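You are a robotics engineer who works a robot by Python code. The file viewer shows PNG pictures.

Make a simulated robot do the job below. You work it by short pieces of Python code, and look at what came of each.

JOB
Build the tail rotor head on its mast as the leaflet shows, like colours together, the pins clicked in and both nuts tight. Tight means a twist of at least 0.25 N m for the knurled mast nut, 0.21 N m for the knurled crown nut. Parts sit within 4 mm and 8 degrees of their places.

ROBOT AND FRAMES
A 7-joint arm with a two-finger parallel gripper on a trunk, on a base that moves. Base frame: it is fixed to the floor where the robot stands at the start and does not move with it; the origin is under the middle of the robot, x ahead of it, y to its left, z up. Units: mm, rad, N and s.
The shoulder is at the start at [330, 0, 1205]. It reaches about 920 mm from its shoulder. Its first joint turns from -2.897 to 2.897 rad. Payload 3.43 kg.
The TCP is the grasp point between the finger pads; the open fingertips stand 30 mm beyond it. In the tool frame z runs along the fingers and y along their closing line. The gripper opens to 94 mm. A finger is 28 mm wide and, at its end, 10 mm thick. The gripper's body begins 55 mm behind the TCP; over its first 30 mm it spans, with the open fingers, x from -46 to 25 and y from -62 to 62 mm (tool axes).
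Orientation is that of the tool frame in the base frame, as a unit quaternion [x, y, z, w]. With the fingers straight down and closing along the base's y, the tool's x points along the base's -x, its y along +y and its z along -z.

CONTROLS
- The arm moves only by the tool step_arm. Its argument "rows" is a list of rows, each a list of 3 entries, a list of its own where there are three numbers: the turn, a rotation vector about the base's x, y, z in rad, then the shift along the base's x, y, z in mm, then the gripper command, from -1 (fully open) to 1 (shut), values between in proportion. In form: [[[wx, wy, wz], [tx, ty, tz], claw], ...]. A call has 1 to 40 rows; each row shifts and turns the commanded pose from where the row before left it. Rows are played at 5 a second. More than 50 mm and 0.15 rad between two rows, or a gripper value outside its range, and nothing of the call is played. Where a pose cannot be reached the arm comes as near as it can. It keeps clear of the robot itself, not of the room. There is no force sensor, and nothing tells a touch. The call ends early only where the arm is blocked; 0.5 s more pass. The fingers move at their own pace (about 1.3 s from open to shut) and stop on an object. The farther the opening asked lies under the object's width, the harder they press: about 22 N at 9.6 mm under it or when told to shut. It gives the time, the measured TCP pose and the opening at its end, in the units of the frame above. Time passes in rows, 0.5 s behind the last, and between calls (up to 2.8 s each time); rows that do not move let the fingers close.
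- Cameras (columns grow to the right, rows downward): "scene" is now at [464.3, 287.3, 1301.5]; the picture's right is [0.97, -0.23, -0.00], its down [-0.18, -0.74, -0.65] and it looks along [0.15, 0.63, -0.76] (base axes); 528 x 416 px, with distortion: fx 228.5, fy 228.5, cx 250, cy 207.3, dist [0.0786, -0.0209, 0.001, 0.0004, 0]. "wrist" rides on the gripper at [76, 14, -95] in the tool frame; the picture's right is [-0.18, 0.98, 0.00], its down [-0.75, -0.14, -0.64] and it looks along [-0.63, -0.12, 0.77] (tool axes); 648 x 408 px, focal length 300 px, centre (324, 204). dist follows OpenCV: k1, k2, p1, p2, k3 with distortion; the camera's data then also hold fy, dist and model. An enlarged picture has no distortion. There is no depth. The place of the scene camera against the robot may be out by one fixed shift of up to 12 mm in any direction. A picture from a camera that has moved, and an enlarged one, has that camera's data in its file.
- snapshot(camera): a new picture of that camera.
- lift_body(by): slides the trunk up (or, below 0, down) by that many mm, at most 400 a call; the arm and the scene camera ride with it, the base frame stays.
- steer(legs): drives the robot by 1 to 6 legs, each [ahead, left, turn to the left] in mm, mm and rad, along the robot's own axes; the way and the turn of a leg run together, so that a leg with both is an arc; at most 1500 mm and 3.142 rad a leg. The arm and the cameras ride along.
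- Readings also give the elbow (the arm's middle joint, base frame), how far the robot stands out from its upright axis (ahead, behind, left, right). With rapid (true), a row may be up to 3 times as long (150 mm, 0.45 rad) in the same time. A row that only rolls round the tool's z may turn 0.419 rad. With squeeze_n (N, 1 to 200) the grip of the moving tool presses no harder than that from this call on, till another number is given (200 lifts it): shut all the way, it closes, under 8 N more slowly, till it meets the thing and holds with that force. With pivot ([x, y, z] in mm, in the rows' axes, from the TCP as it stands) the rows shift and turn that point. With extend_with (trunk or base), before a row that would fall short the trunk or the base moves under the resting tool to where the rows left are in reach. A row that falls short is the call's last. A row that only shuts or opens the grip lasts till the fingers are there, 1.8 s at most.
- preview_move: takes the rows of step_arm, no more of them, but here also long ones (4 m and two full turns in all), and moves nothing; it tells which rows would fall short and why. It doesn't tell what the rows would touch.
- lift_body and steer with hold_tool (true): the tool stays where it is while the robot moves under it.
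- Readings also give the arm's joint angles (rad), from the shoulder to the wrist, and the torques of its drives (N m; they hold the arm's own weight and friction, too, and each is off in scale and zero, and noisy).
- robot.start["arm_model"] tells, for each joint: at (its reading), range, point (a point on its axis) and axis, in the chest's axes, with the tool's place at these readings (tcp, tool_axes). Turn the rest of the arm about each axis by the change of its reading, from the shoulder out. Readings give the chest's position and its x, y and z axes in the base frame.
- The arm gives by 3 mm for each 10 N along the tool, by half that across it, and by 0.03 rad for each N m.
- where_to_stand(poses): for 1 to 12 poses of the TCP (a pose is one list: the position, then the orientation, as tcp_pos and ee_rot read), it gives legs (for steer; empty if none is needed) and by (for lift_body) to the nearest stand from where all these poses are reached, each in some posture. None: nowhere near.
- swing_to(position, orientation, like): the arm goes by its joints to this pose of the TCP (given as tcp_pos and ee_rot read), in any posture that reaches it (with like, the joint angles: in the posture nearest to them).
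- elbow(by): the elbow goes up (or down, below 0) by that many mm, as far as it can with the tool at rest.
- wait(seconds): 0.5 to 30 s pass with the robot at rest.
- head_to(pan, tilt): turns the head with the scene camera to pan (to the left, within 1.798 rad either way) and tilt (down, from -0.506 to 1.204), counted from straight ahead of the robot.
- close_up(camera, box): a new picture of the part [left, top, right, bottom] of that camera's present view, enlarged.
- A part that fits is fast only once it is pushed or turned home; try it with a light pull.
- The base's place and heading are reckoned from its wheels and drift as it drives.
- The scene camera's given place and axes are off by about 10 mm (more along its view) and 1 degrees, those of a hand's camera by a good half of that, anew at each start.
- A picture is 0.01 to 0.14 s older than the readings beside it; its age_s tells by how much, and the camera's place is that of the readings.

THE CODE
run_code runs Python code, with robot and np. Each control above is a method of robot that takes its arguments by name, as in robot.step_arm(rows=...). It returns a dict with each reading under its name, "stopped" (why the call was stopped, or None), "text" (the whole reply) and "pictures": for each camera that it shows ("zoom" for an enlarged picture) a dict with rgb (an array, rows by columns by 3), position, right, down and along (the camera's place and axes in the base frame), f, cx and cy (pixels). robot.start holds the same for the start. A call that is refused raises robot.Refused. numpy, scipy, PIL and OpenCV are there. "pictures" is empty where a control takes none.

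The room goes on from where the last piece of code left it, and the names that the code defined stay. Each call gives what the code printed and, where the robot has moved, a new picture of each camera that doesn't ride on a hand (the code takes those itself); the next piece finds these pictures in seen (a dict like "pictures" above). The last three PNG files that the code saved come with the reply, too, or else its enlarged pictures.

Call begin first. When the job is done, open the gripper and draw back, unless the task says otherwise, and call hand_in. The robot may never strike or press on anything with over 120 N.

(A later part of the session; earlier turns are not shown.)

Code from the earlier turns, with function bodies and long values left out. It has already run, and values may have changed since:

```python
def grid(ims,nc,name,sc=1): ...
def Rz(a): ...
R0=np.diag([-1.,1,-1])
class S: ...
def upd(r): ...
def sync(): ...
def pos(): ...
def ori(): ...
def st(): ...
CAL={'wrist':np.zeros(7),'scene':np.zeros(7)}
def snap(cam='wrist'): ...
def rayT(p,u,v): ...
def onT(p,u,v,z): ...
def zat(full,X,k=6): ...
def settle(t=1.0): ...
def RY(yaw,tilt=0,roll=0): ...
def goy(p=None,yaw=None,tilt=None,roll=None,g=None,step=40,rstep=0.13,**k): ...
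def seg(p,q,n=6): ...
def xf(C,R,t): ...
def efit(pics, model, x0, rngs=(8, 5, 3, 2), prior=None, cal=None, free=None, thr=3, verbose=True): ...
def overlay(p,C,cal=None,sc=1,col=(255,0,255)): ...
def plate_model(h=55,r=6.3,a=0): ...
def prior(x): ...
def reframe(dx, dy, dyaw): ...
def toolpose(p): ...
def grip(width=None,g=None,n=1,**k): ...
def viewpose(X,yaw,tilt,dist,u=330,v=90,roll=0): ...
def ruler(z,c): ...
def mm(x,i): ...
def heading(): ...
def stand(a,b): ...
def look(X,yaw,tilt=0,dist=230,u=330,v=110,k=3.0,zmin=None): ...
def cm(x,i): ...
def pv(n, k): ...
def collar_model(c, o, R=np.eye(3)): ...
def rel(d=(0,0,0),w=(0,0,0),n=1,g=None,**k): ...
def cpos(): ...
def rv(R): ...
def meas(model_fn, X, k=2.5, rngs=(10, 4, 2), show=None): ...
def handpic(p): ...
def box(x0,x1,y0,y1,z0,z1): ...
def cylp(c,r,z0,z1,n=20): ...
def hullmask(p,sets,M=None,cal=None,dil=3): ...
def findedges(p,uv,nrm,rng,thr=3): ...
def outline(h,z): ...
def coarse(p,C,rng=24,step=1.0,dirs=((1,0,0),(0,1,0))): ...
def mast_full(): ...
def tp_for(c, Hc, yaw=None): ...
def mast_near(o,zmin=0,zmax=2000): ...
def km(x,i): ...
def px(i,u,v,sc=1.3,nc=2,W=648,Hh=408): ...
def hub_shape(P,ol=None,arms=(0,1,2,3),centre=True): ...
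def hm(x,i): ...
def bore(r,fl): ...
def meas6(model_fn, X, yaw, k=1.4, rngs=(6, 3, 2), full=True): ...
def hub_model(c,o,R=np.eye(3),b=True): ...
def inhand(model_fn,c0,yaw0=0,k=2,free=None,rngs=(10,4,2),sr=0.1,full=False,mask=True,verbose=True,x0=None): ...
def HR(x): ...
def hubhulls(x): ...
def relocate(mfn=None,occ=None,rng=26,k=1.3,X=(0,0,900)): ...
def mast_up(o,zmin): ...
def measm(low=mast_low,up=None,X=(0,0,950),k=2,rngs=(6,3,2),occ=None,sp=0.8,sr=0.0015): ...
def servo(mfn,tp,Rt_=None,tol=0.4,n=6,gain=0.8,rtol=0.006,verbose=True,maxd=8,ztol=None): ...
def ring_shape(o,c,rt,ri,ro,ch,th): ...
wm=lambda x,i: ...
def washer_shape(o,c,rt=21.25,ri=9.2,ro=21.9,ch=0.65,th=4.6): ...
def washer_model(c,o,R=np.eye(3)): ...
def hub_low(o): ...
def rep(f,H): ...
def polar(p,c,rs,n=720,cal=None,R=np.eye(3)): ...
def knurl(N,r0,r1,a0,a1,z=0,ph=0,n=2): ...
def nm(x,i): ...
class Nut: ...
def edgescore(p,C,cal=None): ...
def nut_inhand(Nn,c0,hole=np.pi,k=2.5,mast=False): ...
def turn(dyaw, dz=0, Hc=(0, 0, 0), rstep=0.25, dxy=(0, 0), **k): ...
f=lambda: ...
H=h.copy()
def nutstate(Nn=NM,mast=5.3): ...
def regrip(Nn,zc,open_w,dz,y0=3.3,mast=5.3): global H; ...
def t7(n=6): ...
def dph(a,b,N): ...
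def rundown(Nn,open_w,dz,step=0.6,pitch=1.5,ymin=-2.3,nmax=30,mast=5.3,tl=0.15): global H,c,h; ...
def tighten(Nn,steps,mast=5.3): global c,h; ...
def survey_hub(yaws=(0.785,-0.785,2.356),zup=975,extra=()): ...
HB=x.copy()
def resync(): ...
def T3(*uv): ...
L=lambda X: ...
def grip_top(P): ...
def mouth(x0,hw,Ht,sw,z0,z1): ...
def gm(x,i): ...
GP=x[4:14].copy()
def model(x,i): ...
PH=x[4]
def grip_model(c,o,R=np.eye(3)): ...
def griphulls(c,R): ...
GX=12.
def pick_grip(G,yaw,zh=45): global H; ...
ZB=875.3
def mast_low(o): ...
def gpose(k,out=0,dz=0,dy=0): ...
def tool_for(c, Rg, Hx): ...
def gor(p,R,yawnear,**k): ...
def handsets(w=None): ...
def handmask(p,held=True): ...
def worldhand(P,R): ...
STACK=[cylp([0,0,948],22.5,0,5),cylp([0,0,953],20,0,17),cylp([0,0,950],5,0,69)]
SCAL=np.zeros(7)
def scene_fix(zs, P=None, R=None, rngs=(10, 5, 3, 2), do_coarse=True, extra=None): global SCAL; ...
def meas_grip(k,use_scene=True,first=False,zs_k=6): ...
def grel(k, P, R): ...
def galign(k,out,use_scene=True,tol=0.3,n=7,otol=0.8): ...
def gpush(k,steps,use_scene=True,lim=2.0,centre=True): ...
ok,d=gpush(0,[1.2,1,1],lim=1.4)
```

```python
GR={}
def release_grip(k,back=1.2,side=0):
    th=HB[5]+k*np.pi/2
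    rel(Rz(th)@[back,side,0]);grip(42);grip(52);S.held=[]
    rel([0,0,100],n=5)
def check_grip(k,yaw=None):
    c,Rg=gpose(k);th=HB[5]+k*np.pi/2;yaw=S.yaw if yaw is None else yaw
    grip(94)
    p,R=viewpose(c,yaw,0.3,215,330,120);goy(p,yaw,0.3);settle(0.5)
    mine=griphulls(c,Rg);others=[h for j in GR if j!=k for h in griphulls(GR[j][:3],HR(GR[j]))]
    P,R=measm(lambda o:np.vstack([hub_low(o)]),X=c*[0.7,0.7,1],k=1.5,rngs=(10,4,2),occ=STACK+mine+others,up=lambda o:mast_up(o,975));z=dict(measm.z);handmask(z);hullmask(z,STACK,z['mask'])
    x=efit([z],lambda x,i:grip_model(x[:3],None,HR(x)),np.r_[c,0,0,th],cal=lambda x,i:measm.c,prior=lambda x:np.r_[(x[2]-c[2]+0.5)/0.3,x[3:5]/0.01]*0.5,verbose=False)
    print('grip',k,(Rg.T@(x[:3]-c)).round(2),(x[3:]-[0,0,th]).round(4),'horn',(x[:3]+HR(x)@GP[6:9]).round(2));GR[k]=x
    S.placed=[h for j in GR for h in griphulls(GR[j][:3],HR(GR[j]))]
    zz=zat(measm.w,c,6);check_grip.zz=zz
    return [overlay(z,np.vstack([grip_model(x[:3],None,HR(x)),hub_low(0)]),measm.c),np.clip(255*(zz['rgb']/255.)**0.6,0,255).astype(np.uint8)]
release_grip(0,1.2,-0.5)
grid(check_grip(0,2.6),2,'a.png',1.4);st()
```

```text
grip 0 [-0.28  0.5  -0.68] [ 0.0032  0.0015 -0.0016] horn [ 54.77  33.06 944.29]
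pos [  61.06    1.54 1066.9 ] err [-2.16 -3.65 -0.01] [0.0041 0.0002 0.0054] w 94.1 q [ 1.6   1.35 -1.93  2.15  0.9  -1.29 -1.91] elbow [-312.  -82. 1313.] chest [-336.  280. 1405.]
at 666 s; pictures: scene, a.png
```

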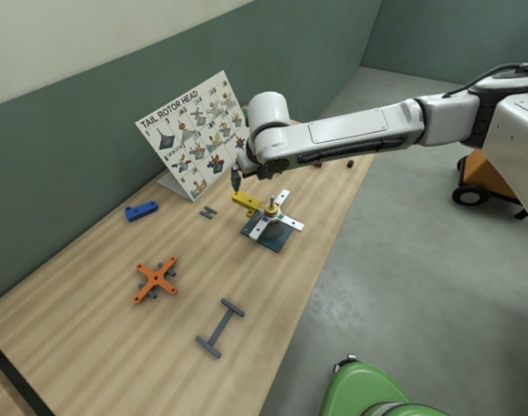

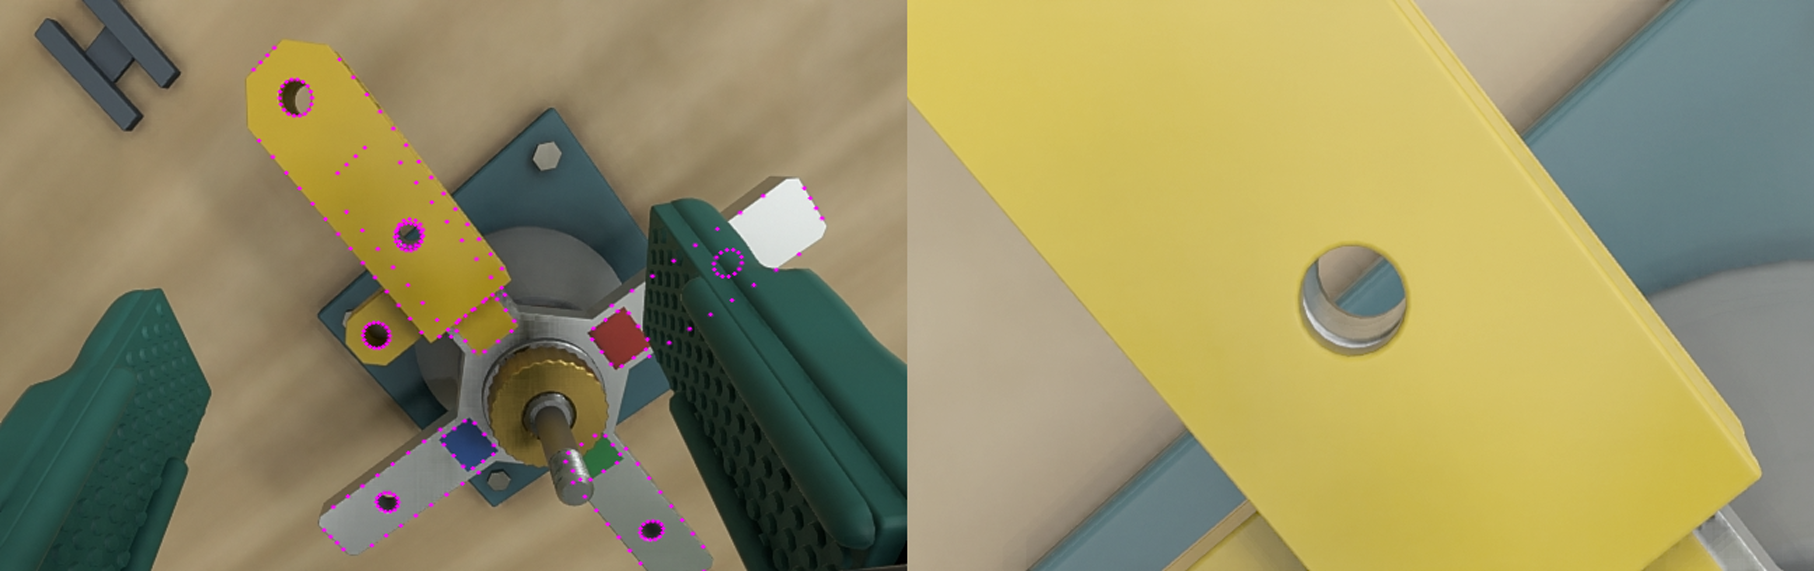

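```python
goy([100,60,1120],0.3,0)
stand(-220,440)
robot.head_to(pan=-0.7,tilt=0.9)
BC=np.array([400,185,883.])
V=[look(BC,yaw,0,260,330,v,2,zmin=1000) for yaw,v in ((-1.0,150),(0.2,150))];st()
s=snap('scene')
grid([v[1]['rgb'] for v in V]+[V[0][0]['rgb'],V[1][0]['rgb']],2,'a.png',1.4)
```

```text
chest [-223.  434. 1402.] tcp [ 211.  211. 1119.]
pos [ 338.98  180.15 1025.2 ] err [ 0.5  -0.22  0.37] [-0.0021 -0.0039 -0.003 ] w 94.1 q [ 1.    1.22 -1.58  1.33  1.22 -1.48  0.15] elbow [  -4.  163. 1274.] chest [-222.  435. 1403.]
at 682 s; pictures: scene, a.png
```

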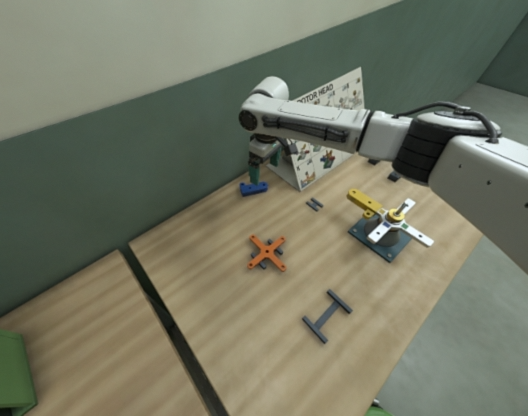

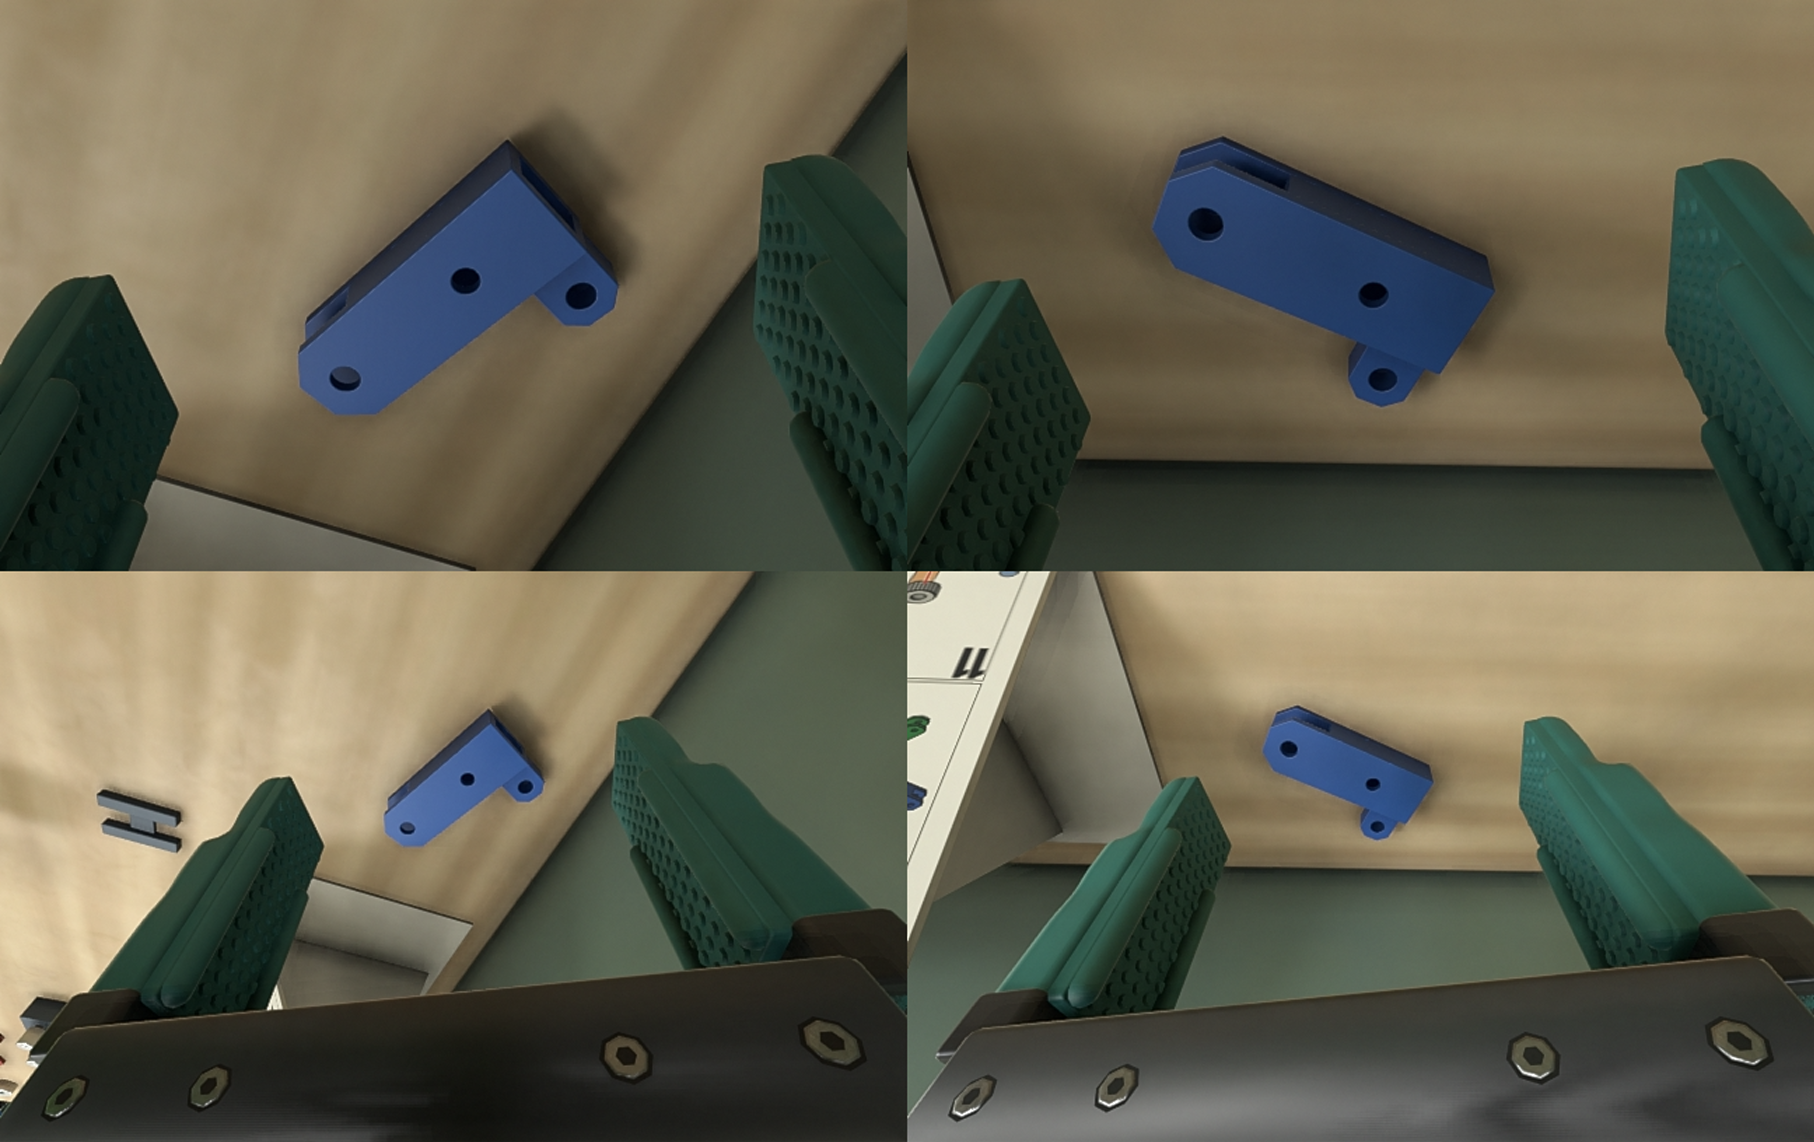

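```python
def fit_grip(pics,pin,fork):
    gy=np.arctan2(*(fork-pin)[1::-1]);n=len(pics);cf,pr=pv(n,4)
    x=efit(pics,lambda x,i:grip_model(x[:3],None,Rz(x[3])),np.r_[pin,gy,np.zeros(3*n)],rngs=(7,4,2),cal=cf,prior=pr,thr=1.5);print(x[:4].round(3));return x[:4]
pics=[v[1] for v in V]
BG=fit_grip(pics,T3((465,280),(1373,294))[0],T3((345,378),(1205,224))[0])
w0,w1=V[0][0],V[1][0]
print('leaflet base edge',onT(w0,*px(2,315,879,1.4),862).round(),onT(w0,*px(2,472,925,1.4),862).round(),onT(w1,*px(3,1093,573,1.4),862).round())
print('table back edge',onT(w1,*px(3,1300,868,1.4),861).round(),onT(w1,*px(3,1800,876,1.4),861).round(),onT(w0,*px(2,750,573,1.4),861).round())
for q in [(1056,573),(1000,710),(935,900)]:
    o,d=rayT(w1,*px(3,*q,1.4));n=np.array([270,0,-142.]);t=((np.array([272,0,862])-o)@n)/(d@n);print('card edge',(o+t*d).round())
goy([200,150,1100],np.pi/2+0.6);settle(0.5);w=snap();P,R=toolpose(w);s=snap('scene');zs=zat(s,P+[0,0,80],4)
def wire(B): return np.vstack([seg(B[i],B[j],10) for i in range(8) for j in range(i) if bin(i^j).count('1')==1])
C=np.vstack([wire(box(-105,-60,-10,38,70,125)),wire(box(-25,46,-62,62,55,85))])
a=overlay(zs,xf(C,R@R0,P))
goy(None,np.pi/2-0.9);settle(0.5);w=snap();P,R=toolpose(w);s=snap('scene');zs=zat(s,P+[0,0,80],4)
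grid([a,overlay(zs,xf(C,R@R0,P))],2,'a.png',1.7)
```

```text
fit n 188 / 188 med 0.07 inl 1.0
[402.578 188.465 883.108  -2.001]
leaflet base edge [329.  45. 862.] [470.  43. 862.] [299.  49. 862.]
table back edge [492. 134. 861.] [493. 528. 861.] [491. 335. 861.]
card edge [294.  57. 905.]
card edge [327.  58. 967.]
card edge [ 358.   62. 1026.]
at 689 s; pictures: scene, a.png
```

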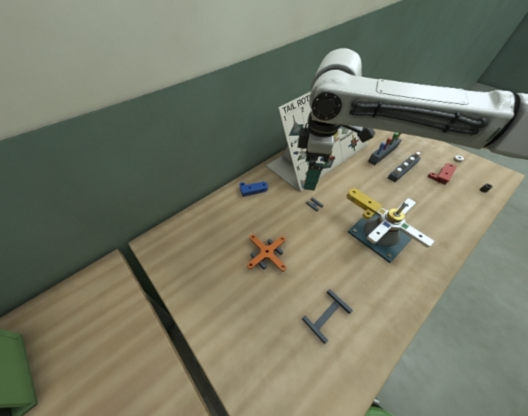

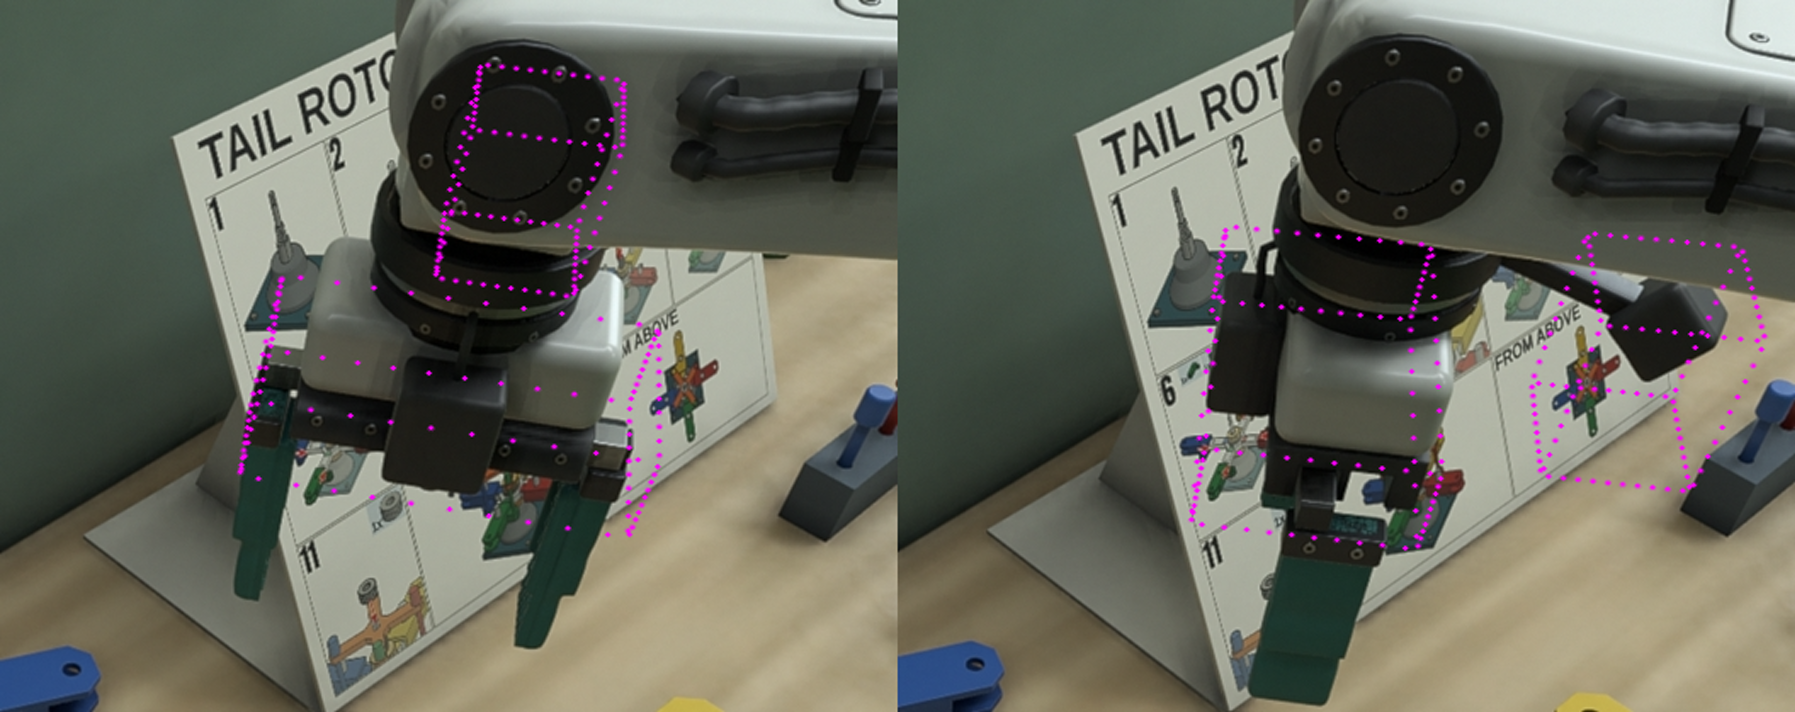

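```python
goy([280,260,1040],BG[3]+np.pi,g=1-2*58/94.2);resync()
goy([385,230,990]);st()
pick_grip(BG,BG[3]+np.pi);st()
```

```text
pos [383.43 229.16 990.  ] err [-1.57 -0.84  0.  ] [ 0.0062 -0.0037  0.0007] w 57.9 q [ 0.8   1.24 -1.66  1.11  1.31 -1.34 -0.78] elbow [  50.  211. 1276.] chest [-222.  435. 1402.]
 servo [ 2.63  0.57 -0.94] [-4.3  3.3 -2.1] read [ 1.6  0.6 -0.7] cmd [ 0. -0.  0.] n 180 in 1.0
STOPPED None | ['out of reach, approached as far as the arm can: row 1 (row 1: the arm is stretched; short by 4.0 mm and 0.0 rad)']
 servo [ 2.62  0.6  -0.95] [-4.4  3.3 -2. ] read [ 1.6  0.7 -0.7] cmd [ 1.6  0.6 -0.7] n 180 in 1.0
 servo [ 1.38 -0.79 -0.93] [-5.3  2.7 -1.8] read [ 0.3 -0.7 -0.4] cmd [-0.5  0.2 -0.7] n 180 in 1.0
 servo [ 1.4  -0.81 -0.9 ] [-5.3  2.7 -1.8] read [ 0.3 -0.7 -0.4] cmd [-1.6  0.8 -0.7] n 180 in 1.0
STOPPED None | ['out of reach, approached as far as the arm can: row 1 (row 1: the arm is stretched; short by 6.0 mm and 0.0 rad)']
 servo [  2.07  -1.44 -41.47] [-4.7  5.  -2.3] read [  1.2  -0.8 -41.8] cmd [  1.2  -0.9 -41.8] n 170 in 1.0
too far
fit n 16 / 188 med 0.07 inl 0.94
[  9.968  -3.086 -10.554  -0.036   0.006   3.138] 0.1
fit n 25 / 188 med 0.11 inl 0.8
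[ 7.884 -3.872 -6.983 -0.076 -0.095  3.134] 0.1
pos [393.71 179.04 950.7 ] err [-2.64  0.57 -0.7 ] [0. 0. 0.] w 0.1 q [ 0.64  1.25 -1.77  0.68  1.52 -1.2  -1.06] elbow [  79.  255. 1276.] chest [-222.  435. 1399.]
at 703 s; pictures: scene, a.png
```

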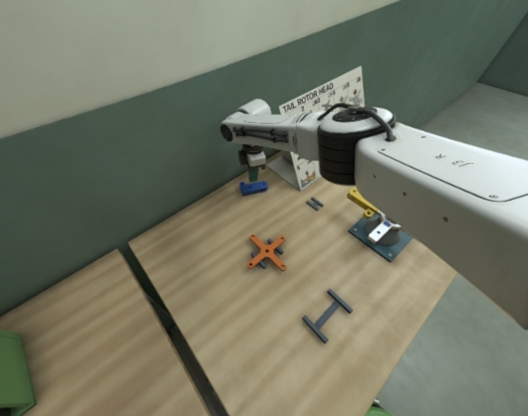

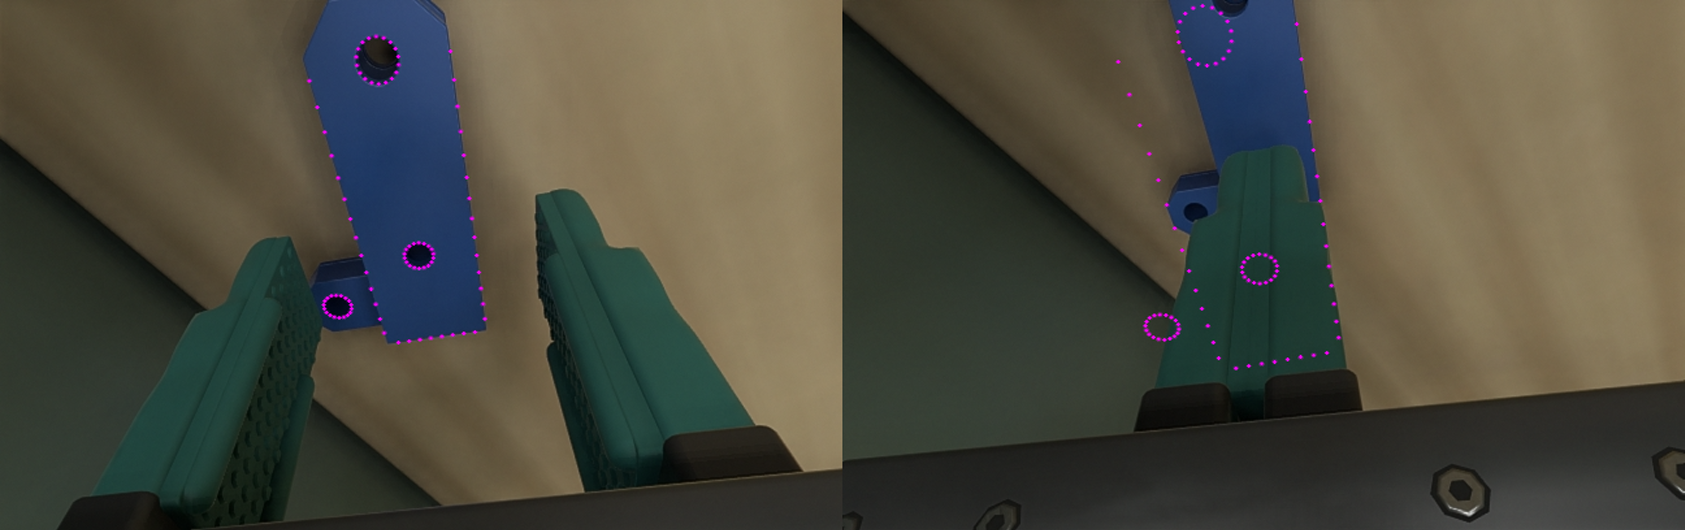

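```python
S.held=[];goy([380,200,990],g=1-2*58/94.2)
def lift(by):
    r=upd(robot.lift_body(by=float(by),hold_tool=True))
    if r['stopped']: print('STOPPED',r['stopped'])
    settle(1);sync();resync();st()
lift(-130)
def pick_grip(G,yaw,zh=45):
    global H
    c=G[:3];tp=c+Rz(G[3])@[GX,0,11.5]
    assert goy(tp+[0,0,zh+40],yaw,0,0,g=1-2*58/94.2) and goy(tp+[0,0,zh],step=20);settle(0.5)
    f=lambda:meas6(grip_model,c,G[3],k=1.3,rngs=(14,6,3,2))
    Rg=RY(G[3]+np.pi)
    servo(f,tp+[0,0,zh],Rg,tol=0.8,ztol=2,n=4);assert np.abs(servo.e).max()<2.5
    assert rel([0,0,-zh+3],n=4);settle(0.5)
    servo(f,tp,Rg,tol=0.6,ztol=0.8,n=4);a=meas6.img;assert np.abs(servo.e).max()<1.8
    grip(0);settle(0.5);assert 32<S.w<37
    H0=inhand(grip_model,[GX,0,-11.5],np.pi,k=1.2,full=True);print(H0.round(3),S.w)
    rel([0,0,15],n=3);settle(0.5)
    H=inhand(grip_model,H0[:3],H0[5],k=1.2,full=True);print(H.round(3),S.w);S.held=griphulls(H[:3],HR(H))
    grid([a,inhand.img],2,'a.png',1.3)
pick_grip(BG,BG[3]+np.pi);st()
```

```text
pos [377.34 199.75 988.9 ] err [-0.19 -0.37 -0.22] [-0.0009  0.0006  0.0005] w 58.1 q [ 0.89  1.52 -1.73  1.28  1.56 -1.41 -0.74] elbow [  38.  170. 1248.] chest [-221.  436. 1273.]
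 servo [ 0.22 -0.69  0.51] [ 0.8 -4.6  1. ] read [-1.   0.2  0.7] cmd [ 0. -0.  0.] n 180 in 1.0
 servo [ 0.3  -0.78 -1.87] [-0.7 -4.8  1.1] read [-0.3 -0.5 -1.1] cmd [ 0. -0. -3.] n 169 in 0.97
 servo [ 0.38 -0.31 -0.85] [ 0.5 -4.   1.4] read [ 0.5  0.9 -0.4] cmd [ 0.   0.6 -1.5] n 171 in 1.0
 servo [-0.38  0.51 -0.32] [-0.  -3.6  1.4] read [-0.8  0.6  0. ] cmd [-0.3  0.9 -0.8] n 173 in 0.99
fit n 111 / 188 med 0.13 inl 0.99
[ 12.8    -0.039 -11.735  -0.002   0.008   3.138] 34.7
fit n 111 / 188 med 0.12 inl 0.99
[ 12.824  -0.042 -11.779  -0.      0.008   3.138] 34.7
pos [398.48 176.27 911.4 ] err [ 0.6  -0.42  0.97] [ 0.0036  0.0017 -0.0021] w 34.7 q [ 0.76  1.4  -1.74  0.96  1.53 -1.33 -0.93] elbow [  67.  206. 1194.] chest [-221.  435. 1267.]
at 717 s; pictures: scene, a.png
```

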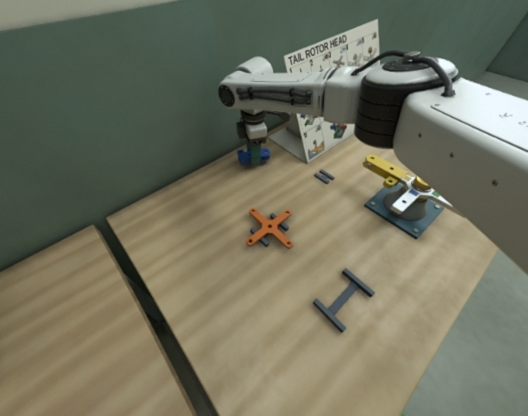

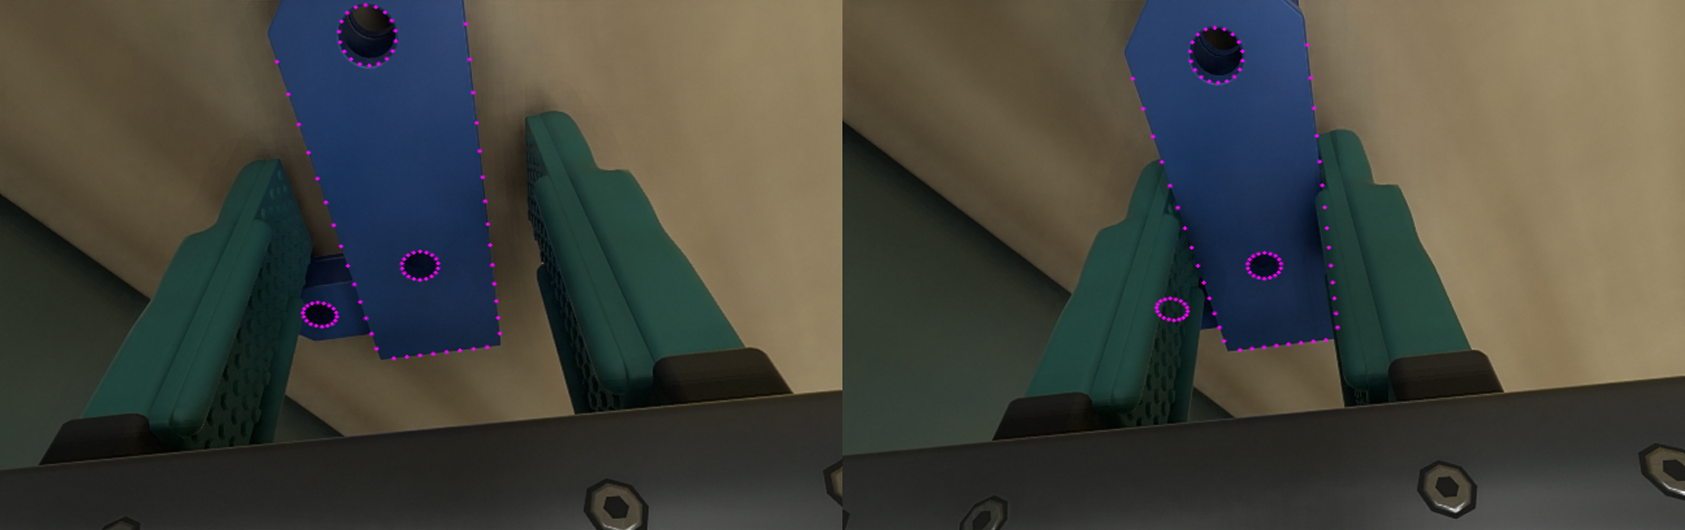

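```python
goy([385,225,990],step=25);goy([240,240,1100]);lift(130)
goy([170,170,1110],0.0)
stand(-335,420);robot.head_to(pan=-1.0,tilt=0.9)
def allparts(o):
    return np.vstack([hub_vis()]+[grip_model(GR[j][:3],None,HR(GR[j])) for j in GR])
def hub_vis():
    C=hub_low(0);keep=np.ones(len(C),bool)
    for j in GR:
        q=(C[:,:3]-HB[:3])@Rz(HB[5]+j*np.pi/2);keep&=~((q[:,0]>38)&(np.abs(q[:,1])<20))
    return C[keep]
def reloc(yaw=0,u=130,v=120,dist=290,apply=True,mfn=None,zmin=1085):
    p,R=viewpose([0,0,948],yaw,0,dist,u,v);p[2]=max(p[2],zmin);goy(p,yaw,0,0);settle(1)
    mfn=allparts if mfn is None else mfn
    x=relocate(lambda o:np.vstack([mfn(o),plate_model(PH,6.06,0)+[0,0,ZB,0,0,0],mast_up(o,S.zup)]),X=[0,0,948],k=1.6,rng=22)
    print(' inliers',np.mean(np.abs(efit.r)<1).round(2),len(efit.r))
    if apply: reframe(*x);resync()
    return relocate.img
S.zup=975
grid([reloc(0)],1,'a.png',1.5);st()
```

```text
pos [ 243.16  239.7  1100.2 ] err [ 0.56 -0.7   0.52] [ 0.0002  0.0012 -0.0014] w 34.7 q [ 1.23  1.51 -1.81  1.94  1.43 -1.37 -0.4 ] elbow [ -66.   96. 1378.] chest [-223.  435. 1407.]
chest [-335.  422. 1412.] tcp [  57.  155. 1110.]
fit n 291 / 349 med 0.2 inl 0.95
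reloc [-2.76  -4.607 -0.001]
 inliers 0.95 291
pos [  -2.93  162.97 1088.4 ] err [-0.07 -0.47 -0.24] [ 0.0013  0.0009 -0.0005] w 34.7 q [ 1.64  1.44 -1.87  2.22  1.28 -1.42  0.62] elbow [-322.   57. 1352.] chest [-333.  426. 1412.]
at 731 s; pictures: scene, a.png
```

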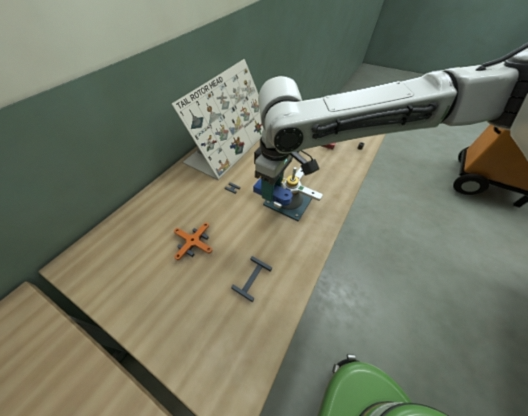

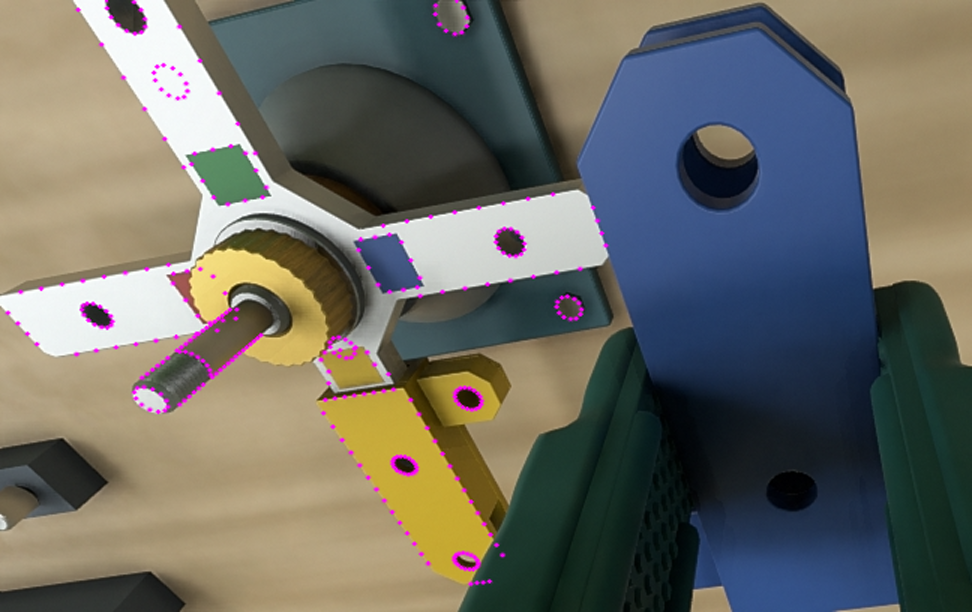

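```python
def prep_grip(k,yawnear,via=None):
    p,R=tool_for(*gpose(k,73,60),H)
    if via is not None: goy(via,yawnear)
    assert gor(p,R,yawnear);settle(0.5);resync()
    p,R=tool_for(*gpose(k,72,0),H);assert gor(p,R,yawnear,step=15);settle(0.5);st()
    P,R=meas_grip(k,True,True);print('both',grel(k,P,R),SCAL.round(4),scene_fix.n);ims=meas_grip.ims
    P,R=meas_grip(k,False);print('wrist only',grel(k,P,R));print('reading',grel(k,*toolpose(snap())))
    grid(ims,2,'a.png',1.5)
prep_grip(1,-np.pi/2,[0,165,1080])
```

```text
pos [  0.31 159.87 965.5 ] err [-1.32 -0.26  0.3 ] [0.0019 0.0008 0.0004] w 34.7 q [ 1.67  1.11 -1.97  2.01  0.97 -1.45  2.06] elbow [-330.  100. 1235.] chest [-333.  425. 1412.]
both (array([72.6241264 ,  1.21883782,  1.11988401]), array([ 0.00308239, -0.00064623,  0.00075688])) [24.9324  6.4033 23.2292  0.0148 -0.0183  0.0153  0.0024] (48, np.float64(0.77))
wrist only (array([72.54395274,  1.22445565,  1.08602073]), array([ 0.00313301, -0.0010124 ,  0.00077911]))
reading (array([72.67316908,  0.01099547,  0.69179129]), array([ 0.00276056, -0.0008866 ,  0.00073505]))
at 737 s; pictures: scene, a.png
```

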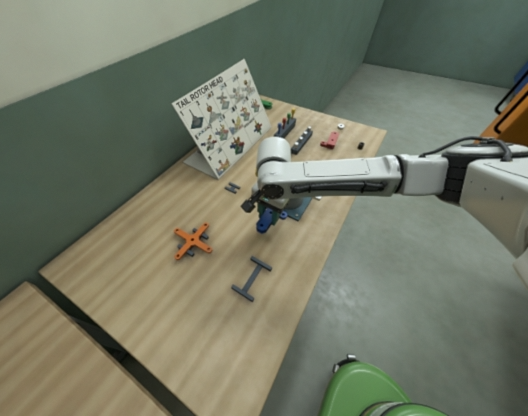

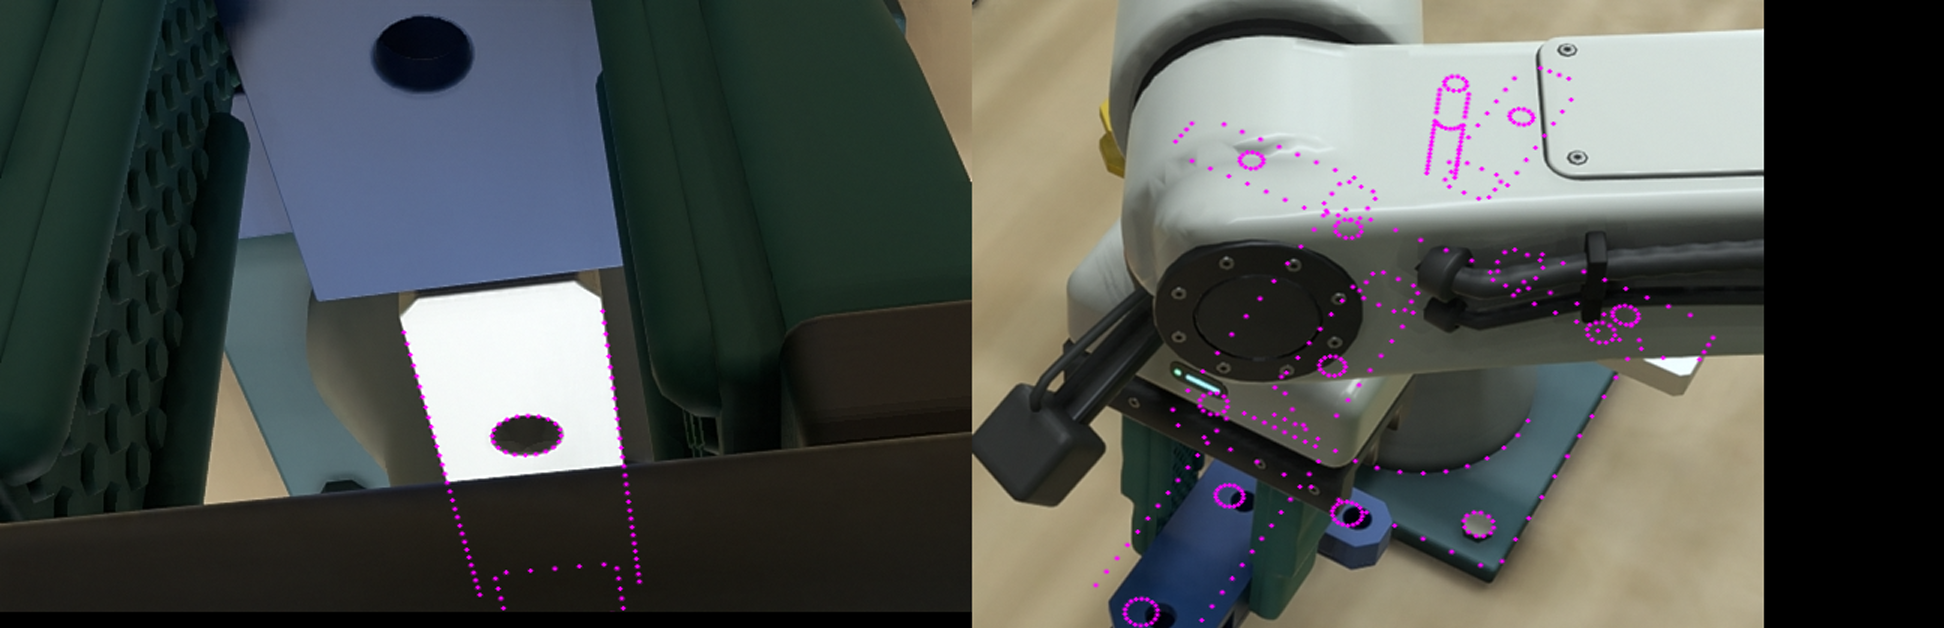

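```python
SCAL0=np.array([6.2271,-10.0532,2.2986,-0.0055,-0.0002,0.0135,0.0024]);SCAL=SCAL0.copy();CAL['scene']=SCAL0.copy()
print(galign(1,65.5,False,tol=0.35))
ok,d=gpush(1,[2,2,2,3],False)
grid(meas_grip.ims,1,'a.png',1.5)
```

```text
align [72.54  1.22  1.09] [ 3.1 -1.   0.8]
  align [66.38  0.11 -0.15] [1.9 0.4 1.4]
  align [65.73 -0.32 -0.3 ] [2.8 0.7 0.9]
True
  push exp 63.7 [64.21 -0.08 -0.05] [ 2.2 -1.   0.7] read 62.5 [-0.3 18.   8.3  1.8 -1.1 -0.1  0. ]
  push exp 61.7 [61.78 -0.59 -0.75] [ 3.4  1.3 -0.1] read 61.4 [ 1.  18.2  7.9  2.6 -1.2 -0.1  0. ]
  push exp 59.7 [60.27 -0.04 -0.36] [ 3.7 -0.1  0.3] read 60.4 [ 0.9 18.1  8.4  2.  -1.1  0.1 -0. ]
  push exp 56.7 [57.33 -0.31  0.08] [ 4.2 -1.   1.3] read 57.6 [-0.6 18.2  8.4  2.2 -1.   0.1  0. ]
at 742 s; pictures: scene, a.png
```

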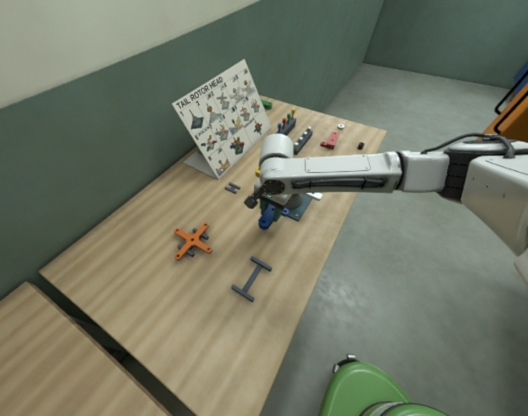

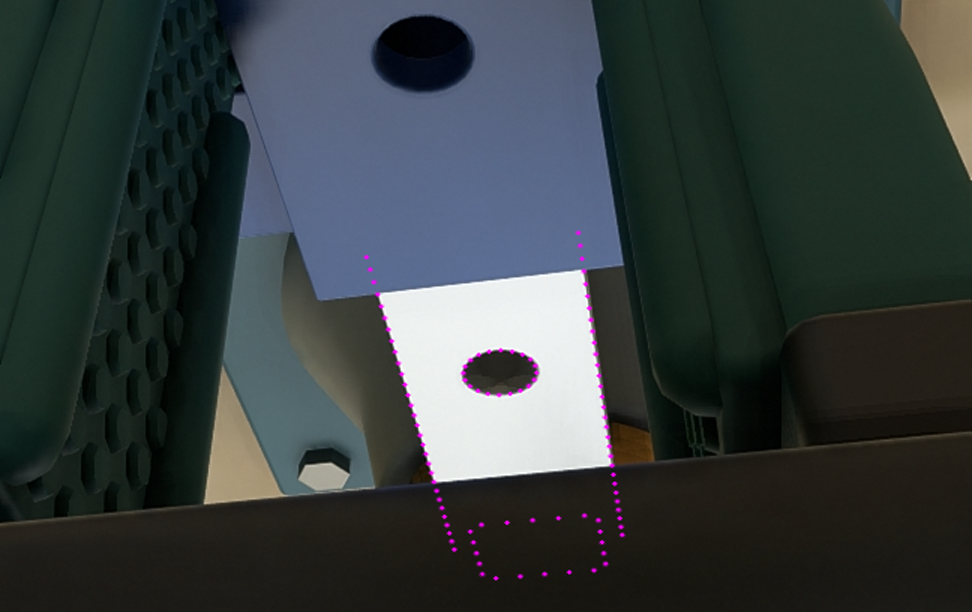

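```python
def slide_home(k,use_scene):
    ok,d=gpush(k,[7,10,12,12,11],use_scene,lim=3)
    if ok: ok,d=gpush(k,[d[0]-2],use_scene)
    if ok: ok,d=gpush(k,[max(d[0],0.5),1,1],use_scene,lim=1.2)
    print(inhand(grip_model,H[:3],H[5],k=1.2,full=True).round(3));return d
d=slide_home(1,False)
grid(meas_grip.ims,1,'a.png',1.5)
```

```text
push exp 50.3 [49.69 -0.19  0.09] [2.7 0.1 0.9] read 49.4 [-0.5 17.9  8.3  2.1 -1.1 -0.1 -0. ]
  push exp 40.3 [40.34 -0.39  0.12] [ 1.3 -1.6  1. ] read 38.9 [ 1.  19.   8.7  2.4 -1.3 -0.   0. ]
  push exp 28.3 [28.51 -0.16  0.05] [3.4 0.9 0.1] read 26.1 [ 0.9 19.   8.4  1.7 -1.1  0.   0. ]
  push exp 16.3 [16.21  0.25 -0.01] [ 3.4 -1.6  0.5] read 16.0 [ 0.6 19.6  8.6  1.8 -1.   0.1 -0. ]
  push exp 5.3 [ 5.13  0.32 -0.27] [-0.8 -2.7 -0.4] read 4.9 [ 2.3 19.6  8.6  1.5 -1.3 -0.5 -0. ]
  push exp 2.0 [ 1.95  0.33 -0.43] [ 0.4 -1.5 -0.6] read 1.2 [ 1.9 20.4  8.4  1.9 -1.3 -0.6 -0. ]
  push exp 0.0 [ 0.39  0.39 -0.56] [ 0.3 -1.4  0.3] read 1.0 [ 0.4 20.7  8.8  1.1 -1.2 -0.5 -0. ]
  push exp -1.0 [-0.68 -2.44 -0.59] [ 0.5 -1.8  0.4] read 0.0 [ 1.  20.5  8.7  1.1 -1.5 -0.4  0.1]
  push exp -2.0 [-0.53  0.4  -0.38] [-0.  -4.  -0.3] read -0.0 [ 3.7 21.3  9.   1.6 -1.6 -1.3 -0.1]
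  blocked
fit n 110 / 188 med 0.25 inl 0.96
[ 13.022  -0.005 -11.856   0.005   0.004   3.139]
at 749 s; pictures: scene, a.png
```

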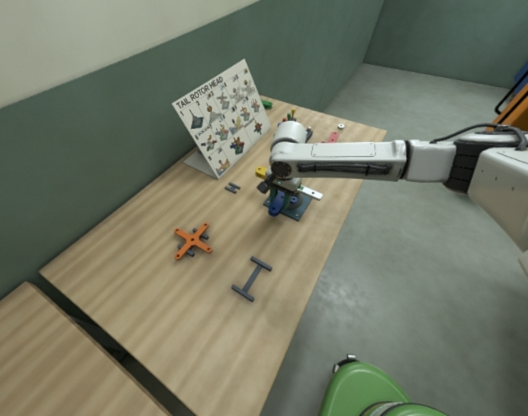

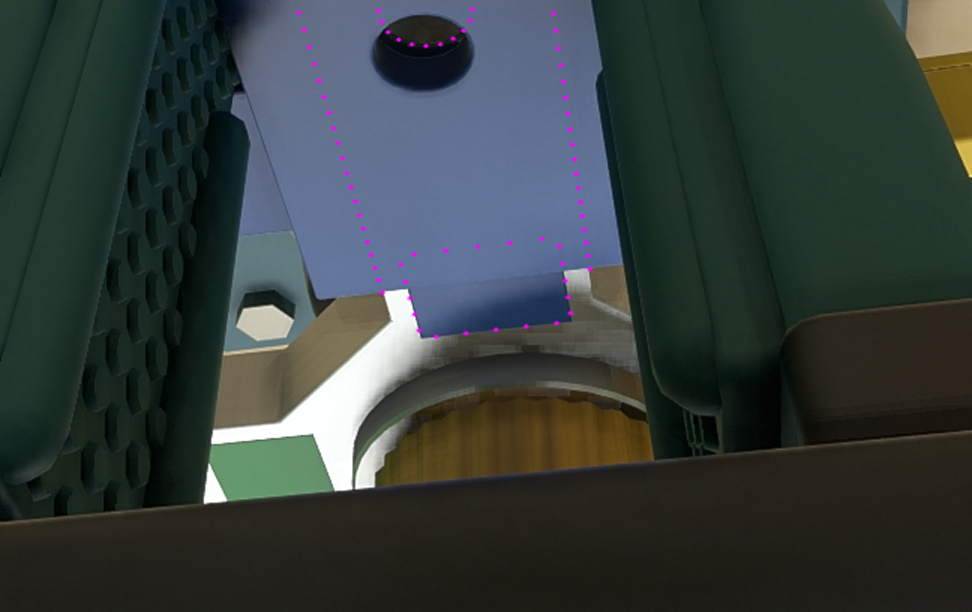

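```python
def gpush(k,steps,use_scene=True,lim=2.0,centre=True):
    th=HB[5]+k*np.pi/2;P,R=meas_grip(k,use_scene);d,r=grel(k,P,R);exp=d[0]
    for s_ in steps:
        corr=np.where((np.abs(d[1:])>0.3)&(np.abs(d[1:])<1.3),-d[1:]*0.6,0) if centre else np.zeros(2)
        rel(Rz(th)@np.r_[-s_,corr],n=max(2,int(s_/3)));exp-=s_
        P,R=meas_grip(k,use_scene);d,r=grel(k,P,R);print('  push exp %.1f'%exp,d.round(2),(r*1000).round(1),'read %.1f'%grel(k,pos(),ori())[0][0],S.tau.round(1))
        if d[0]-exp>lim: print('  blocked');return False,d
    return True,d
rel(Rz(HB[5]+np.pi/2)@[0.8,-2.3,0]);print(grel(1,*meas_grip(1,False)),S.tau)
release_grip(1,0.5,0)
grid(check_grip(1,-1.0),2,'a.png',1.4);st()
```

```text
(array([-0.83371136,  0.44551562, -0.62719941]), array([ 0.00313449, -0.00437519,  0.00088867])) [ 1.13 21.67 10.29  1.01 -2.04 -0.09  0.  ]
grip 1 [-0.31  0.51 -0.49] [ 0.0064  0.001  -0.0008] horn [-33.16  55.38 944.25]
pos [   8.08   63.67 1066.4 ] err [-0.15 -1.23 -0.51] [ 0.0022 -0.0016  0.0021] w 93.4 q [ 1.57  1.33 -1.7   1.68  1.59 -1.6   1.13] elbow [-294.   65. 1322.] chest [-332.  425. 1413.]
at 757 s; pictures: scene, a.png
```

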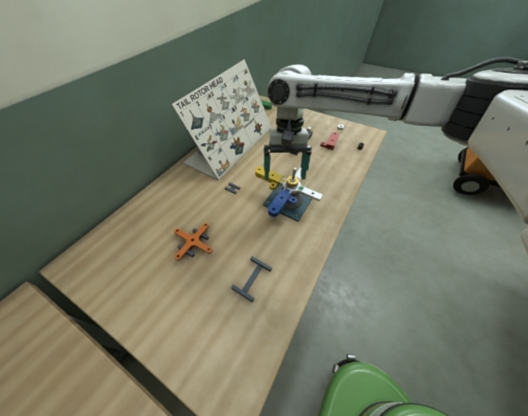

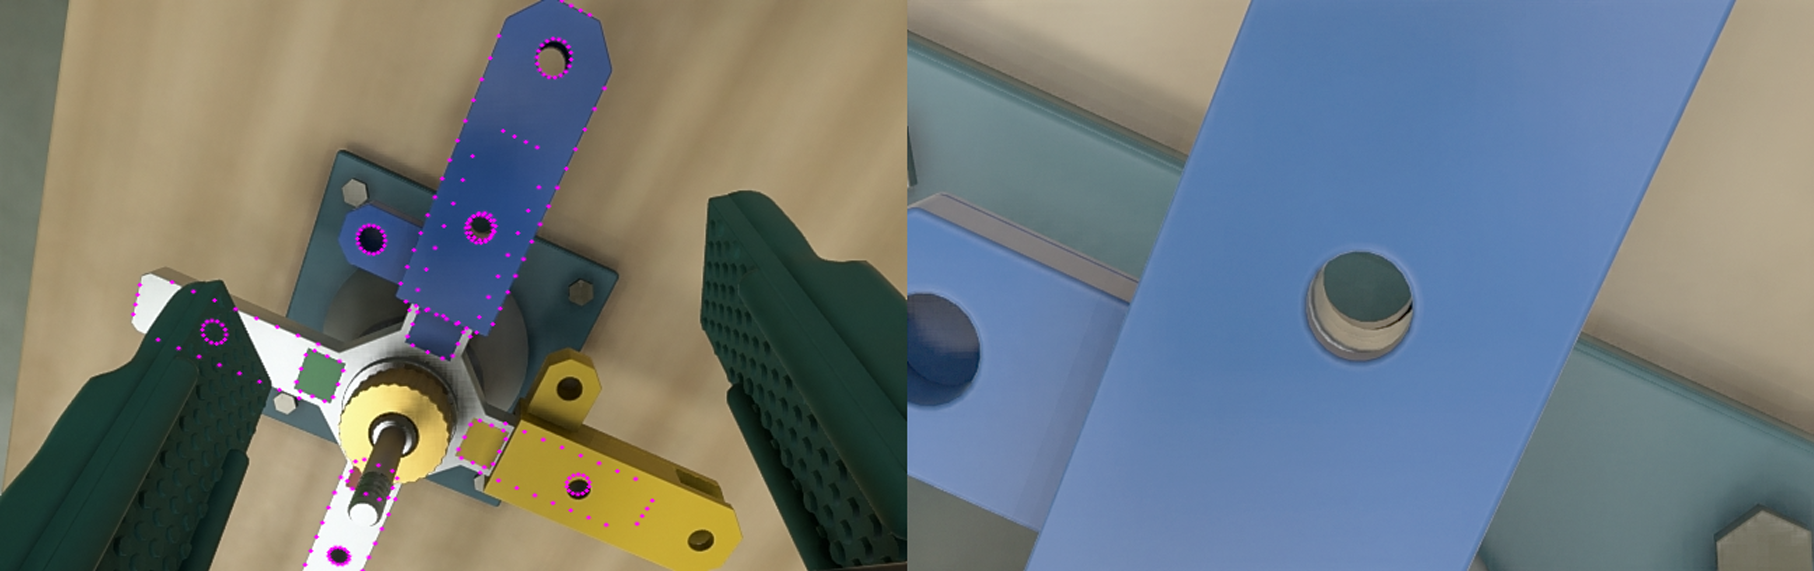

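```python
goy([40,130,1120],0.5,0)
stand(-335,100);robot.head_to(pan=-1.0,tilt=0.9)
a=reloc(0.8,330,120,300)
RC=np.array([-8,-392,883.])
goy([0,-300,1100],0.6)
V=[look(RC,yaw,0,260,330,v,2,zmin=1000) for yaw,v in ((0.2,150),(1.7,150))];st()
grid([v[1]['rgb'] for v in V]+[a,V[1][0]['rgb']],2,'a.png',1.4)
```

```text
chest [-335.  106. 1412.] tcp [  37. -193. 1119.]
STOPPED None | ['out of reach, approached as far as the arm can: row 5 (row 5: joint 4 at its end (1 is at the shoulder); short by 8.0 mm and 0.017 rad)']
fit n 397 / 405 med 0.29 inl 0.92
reloc [ 0.938  2.835 -0.003]
 inliers 0.92 397
pos [  -7.72 -455.92 1025.1 ] err [ 0.02 -2.22  0.27] [-0.0028  0.0002 -0.0062] w 93.4 q [ 1.49  1.32 -1.72  1.12  1.4  -1.34 -2.03] elbow [-273. -249. 1314.] chest [-336.  103. 1413.]
at 776 s; pictures: scene, a.png
```

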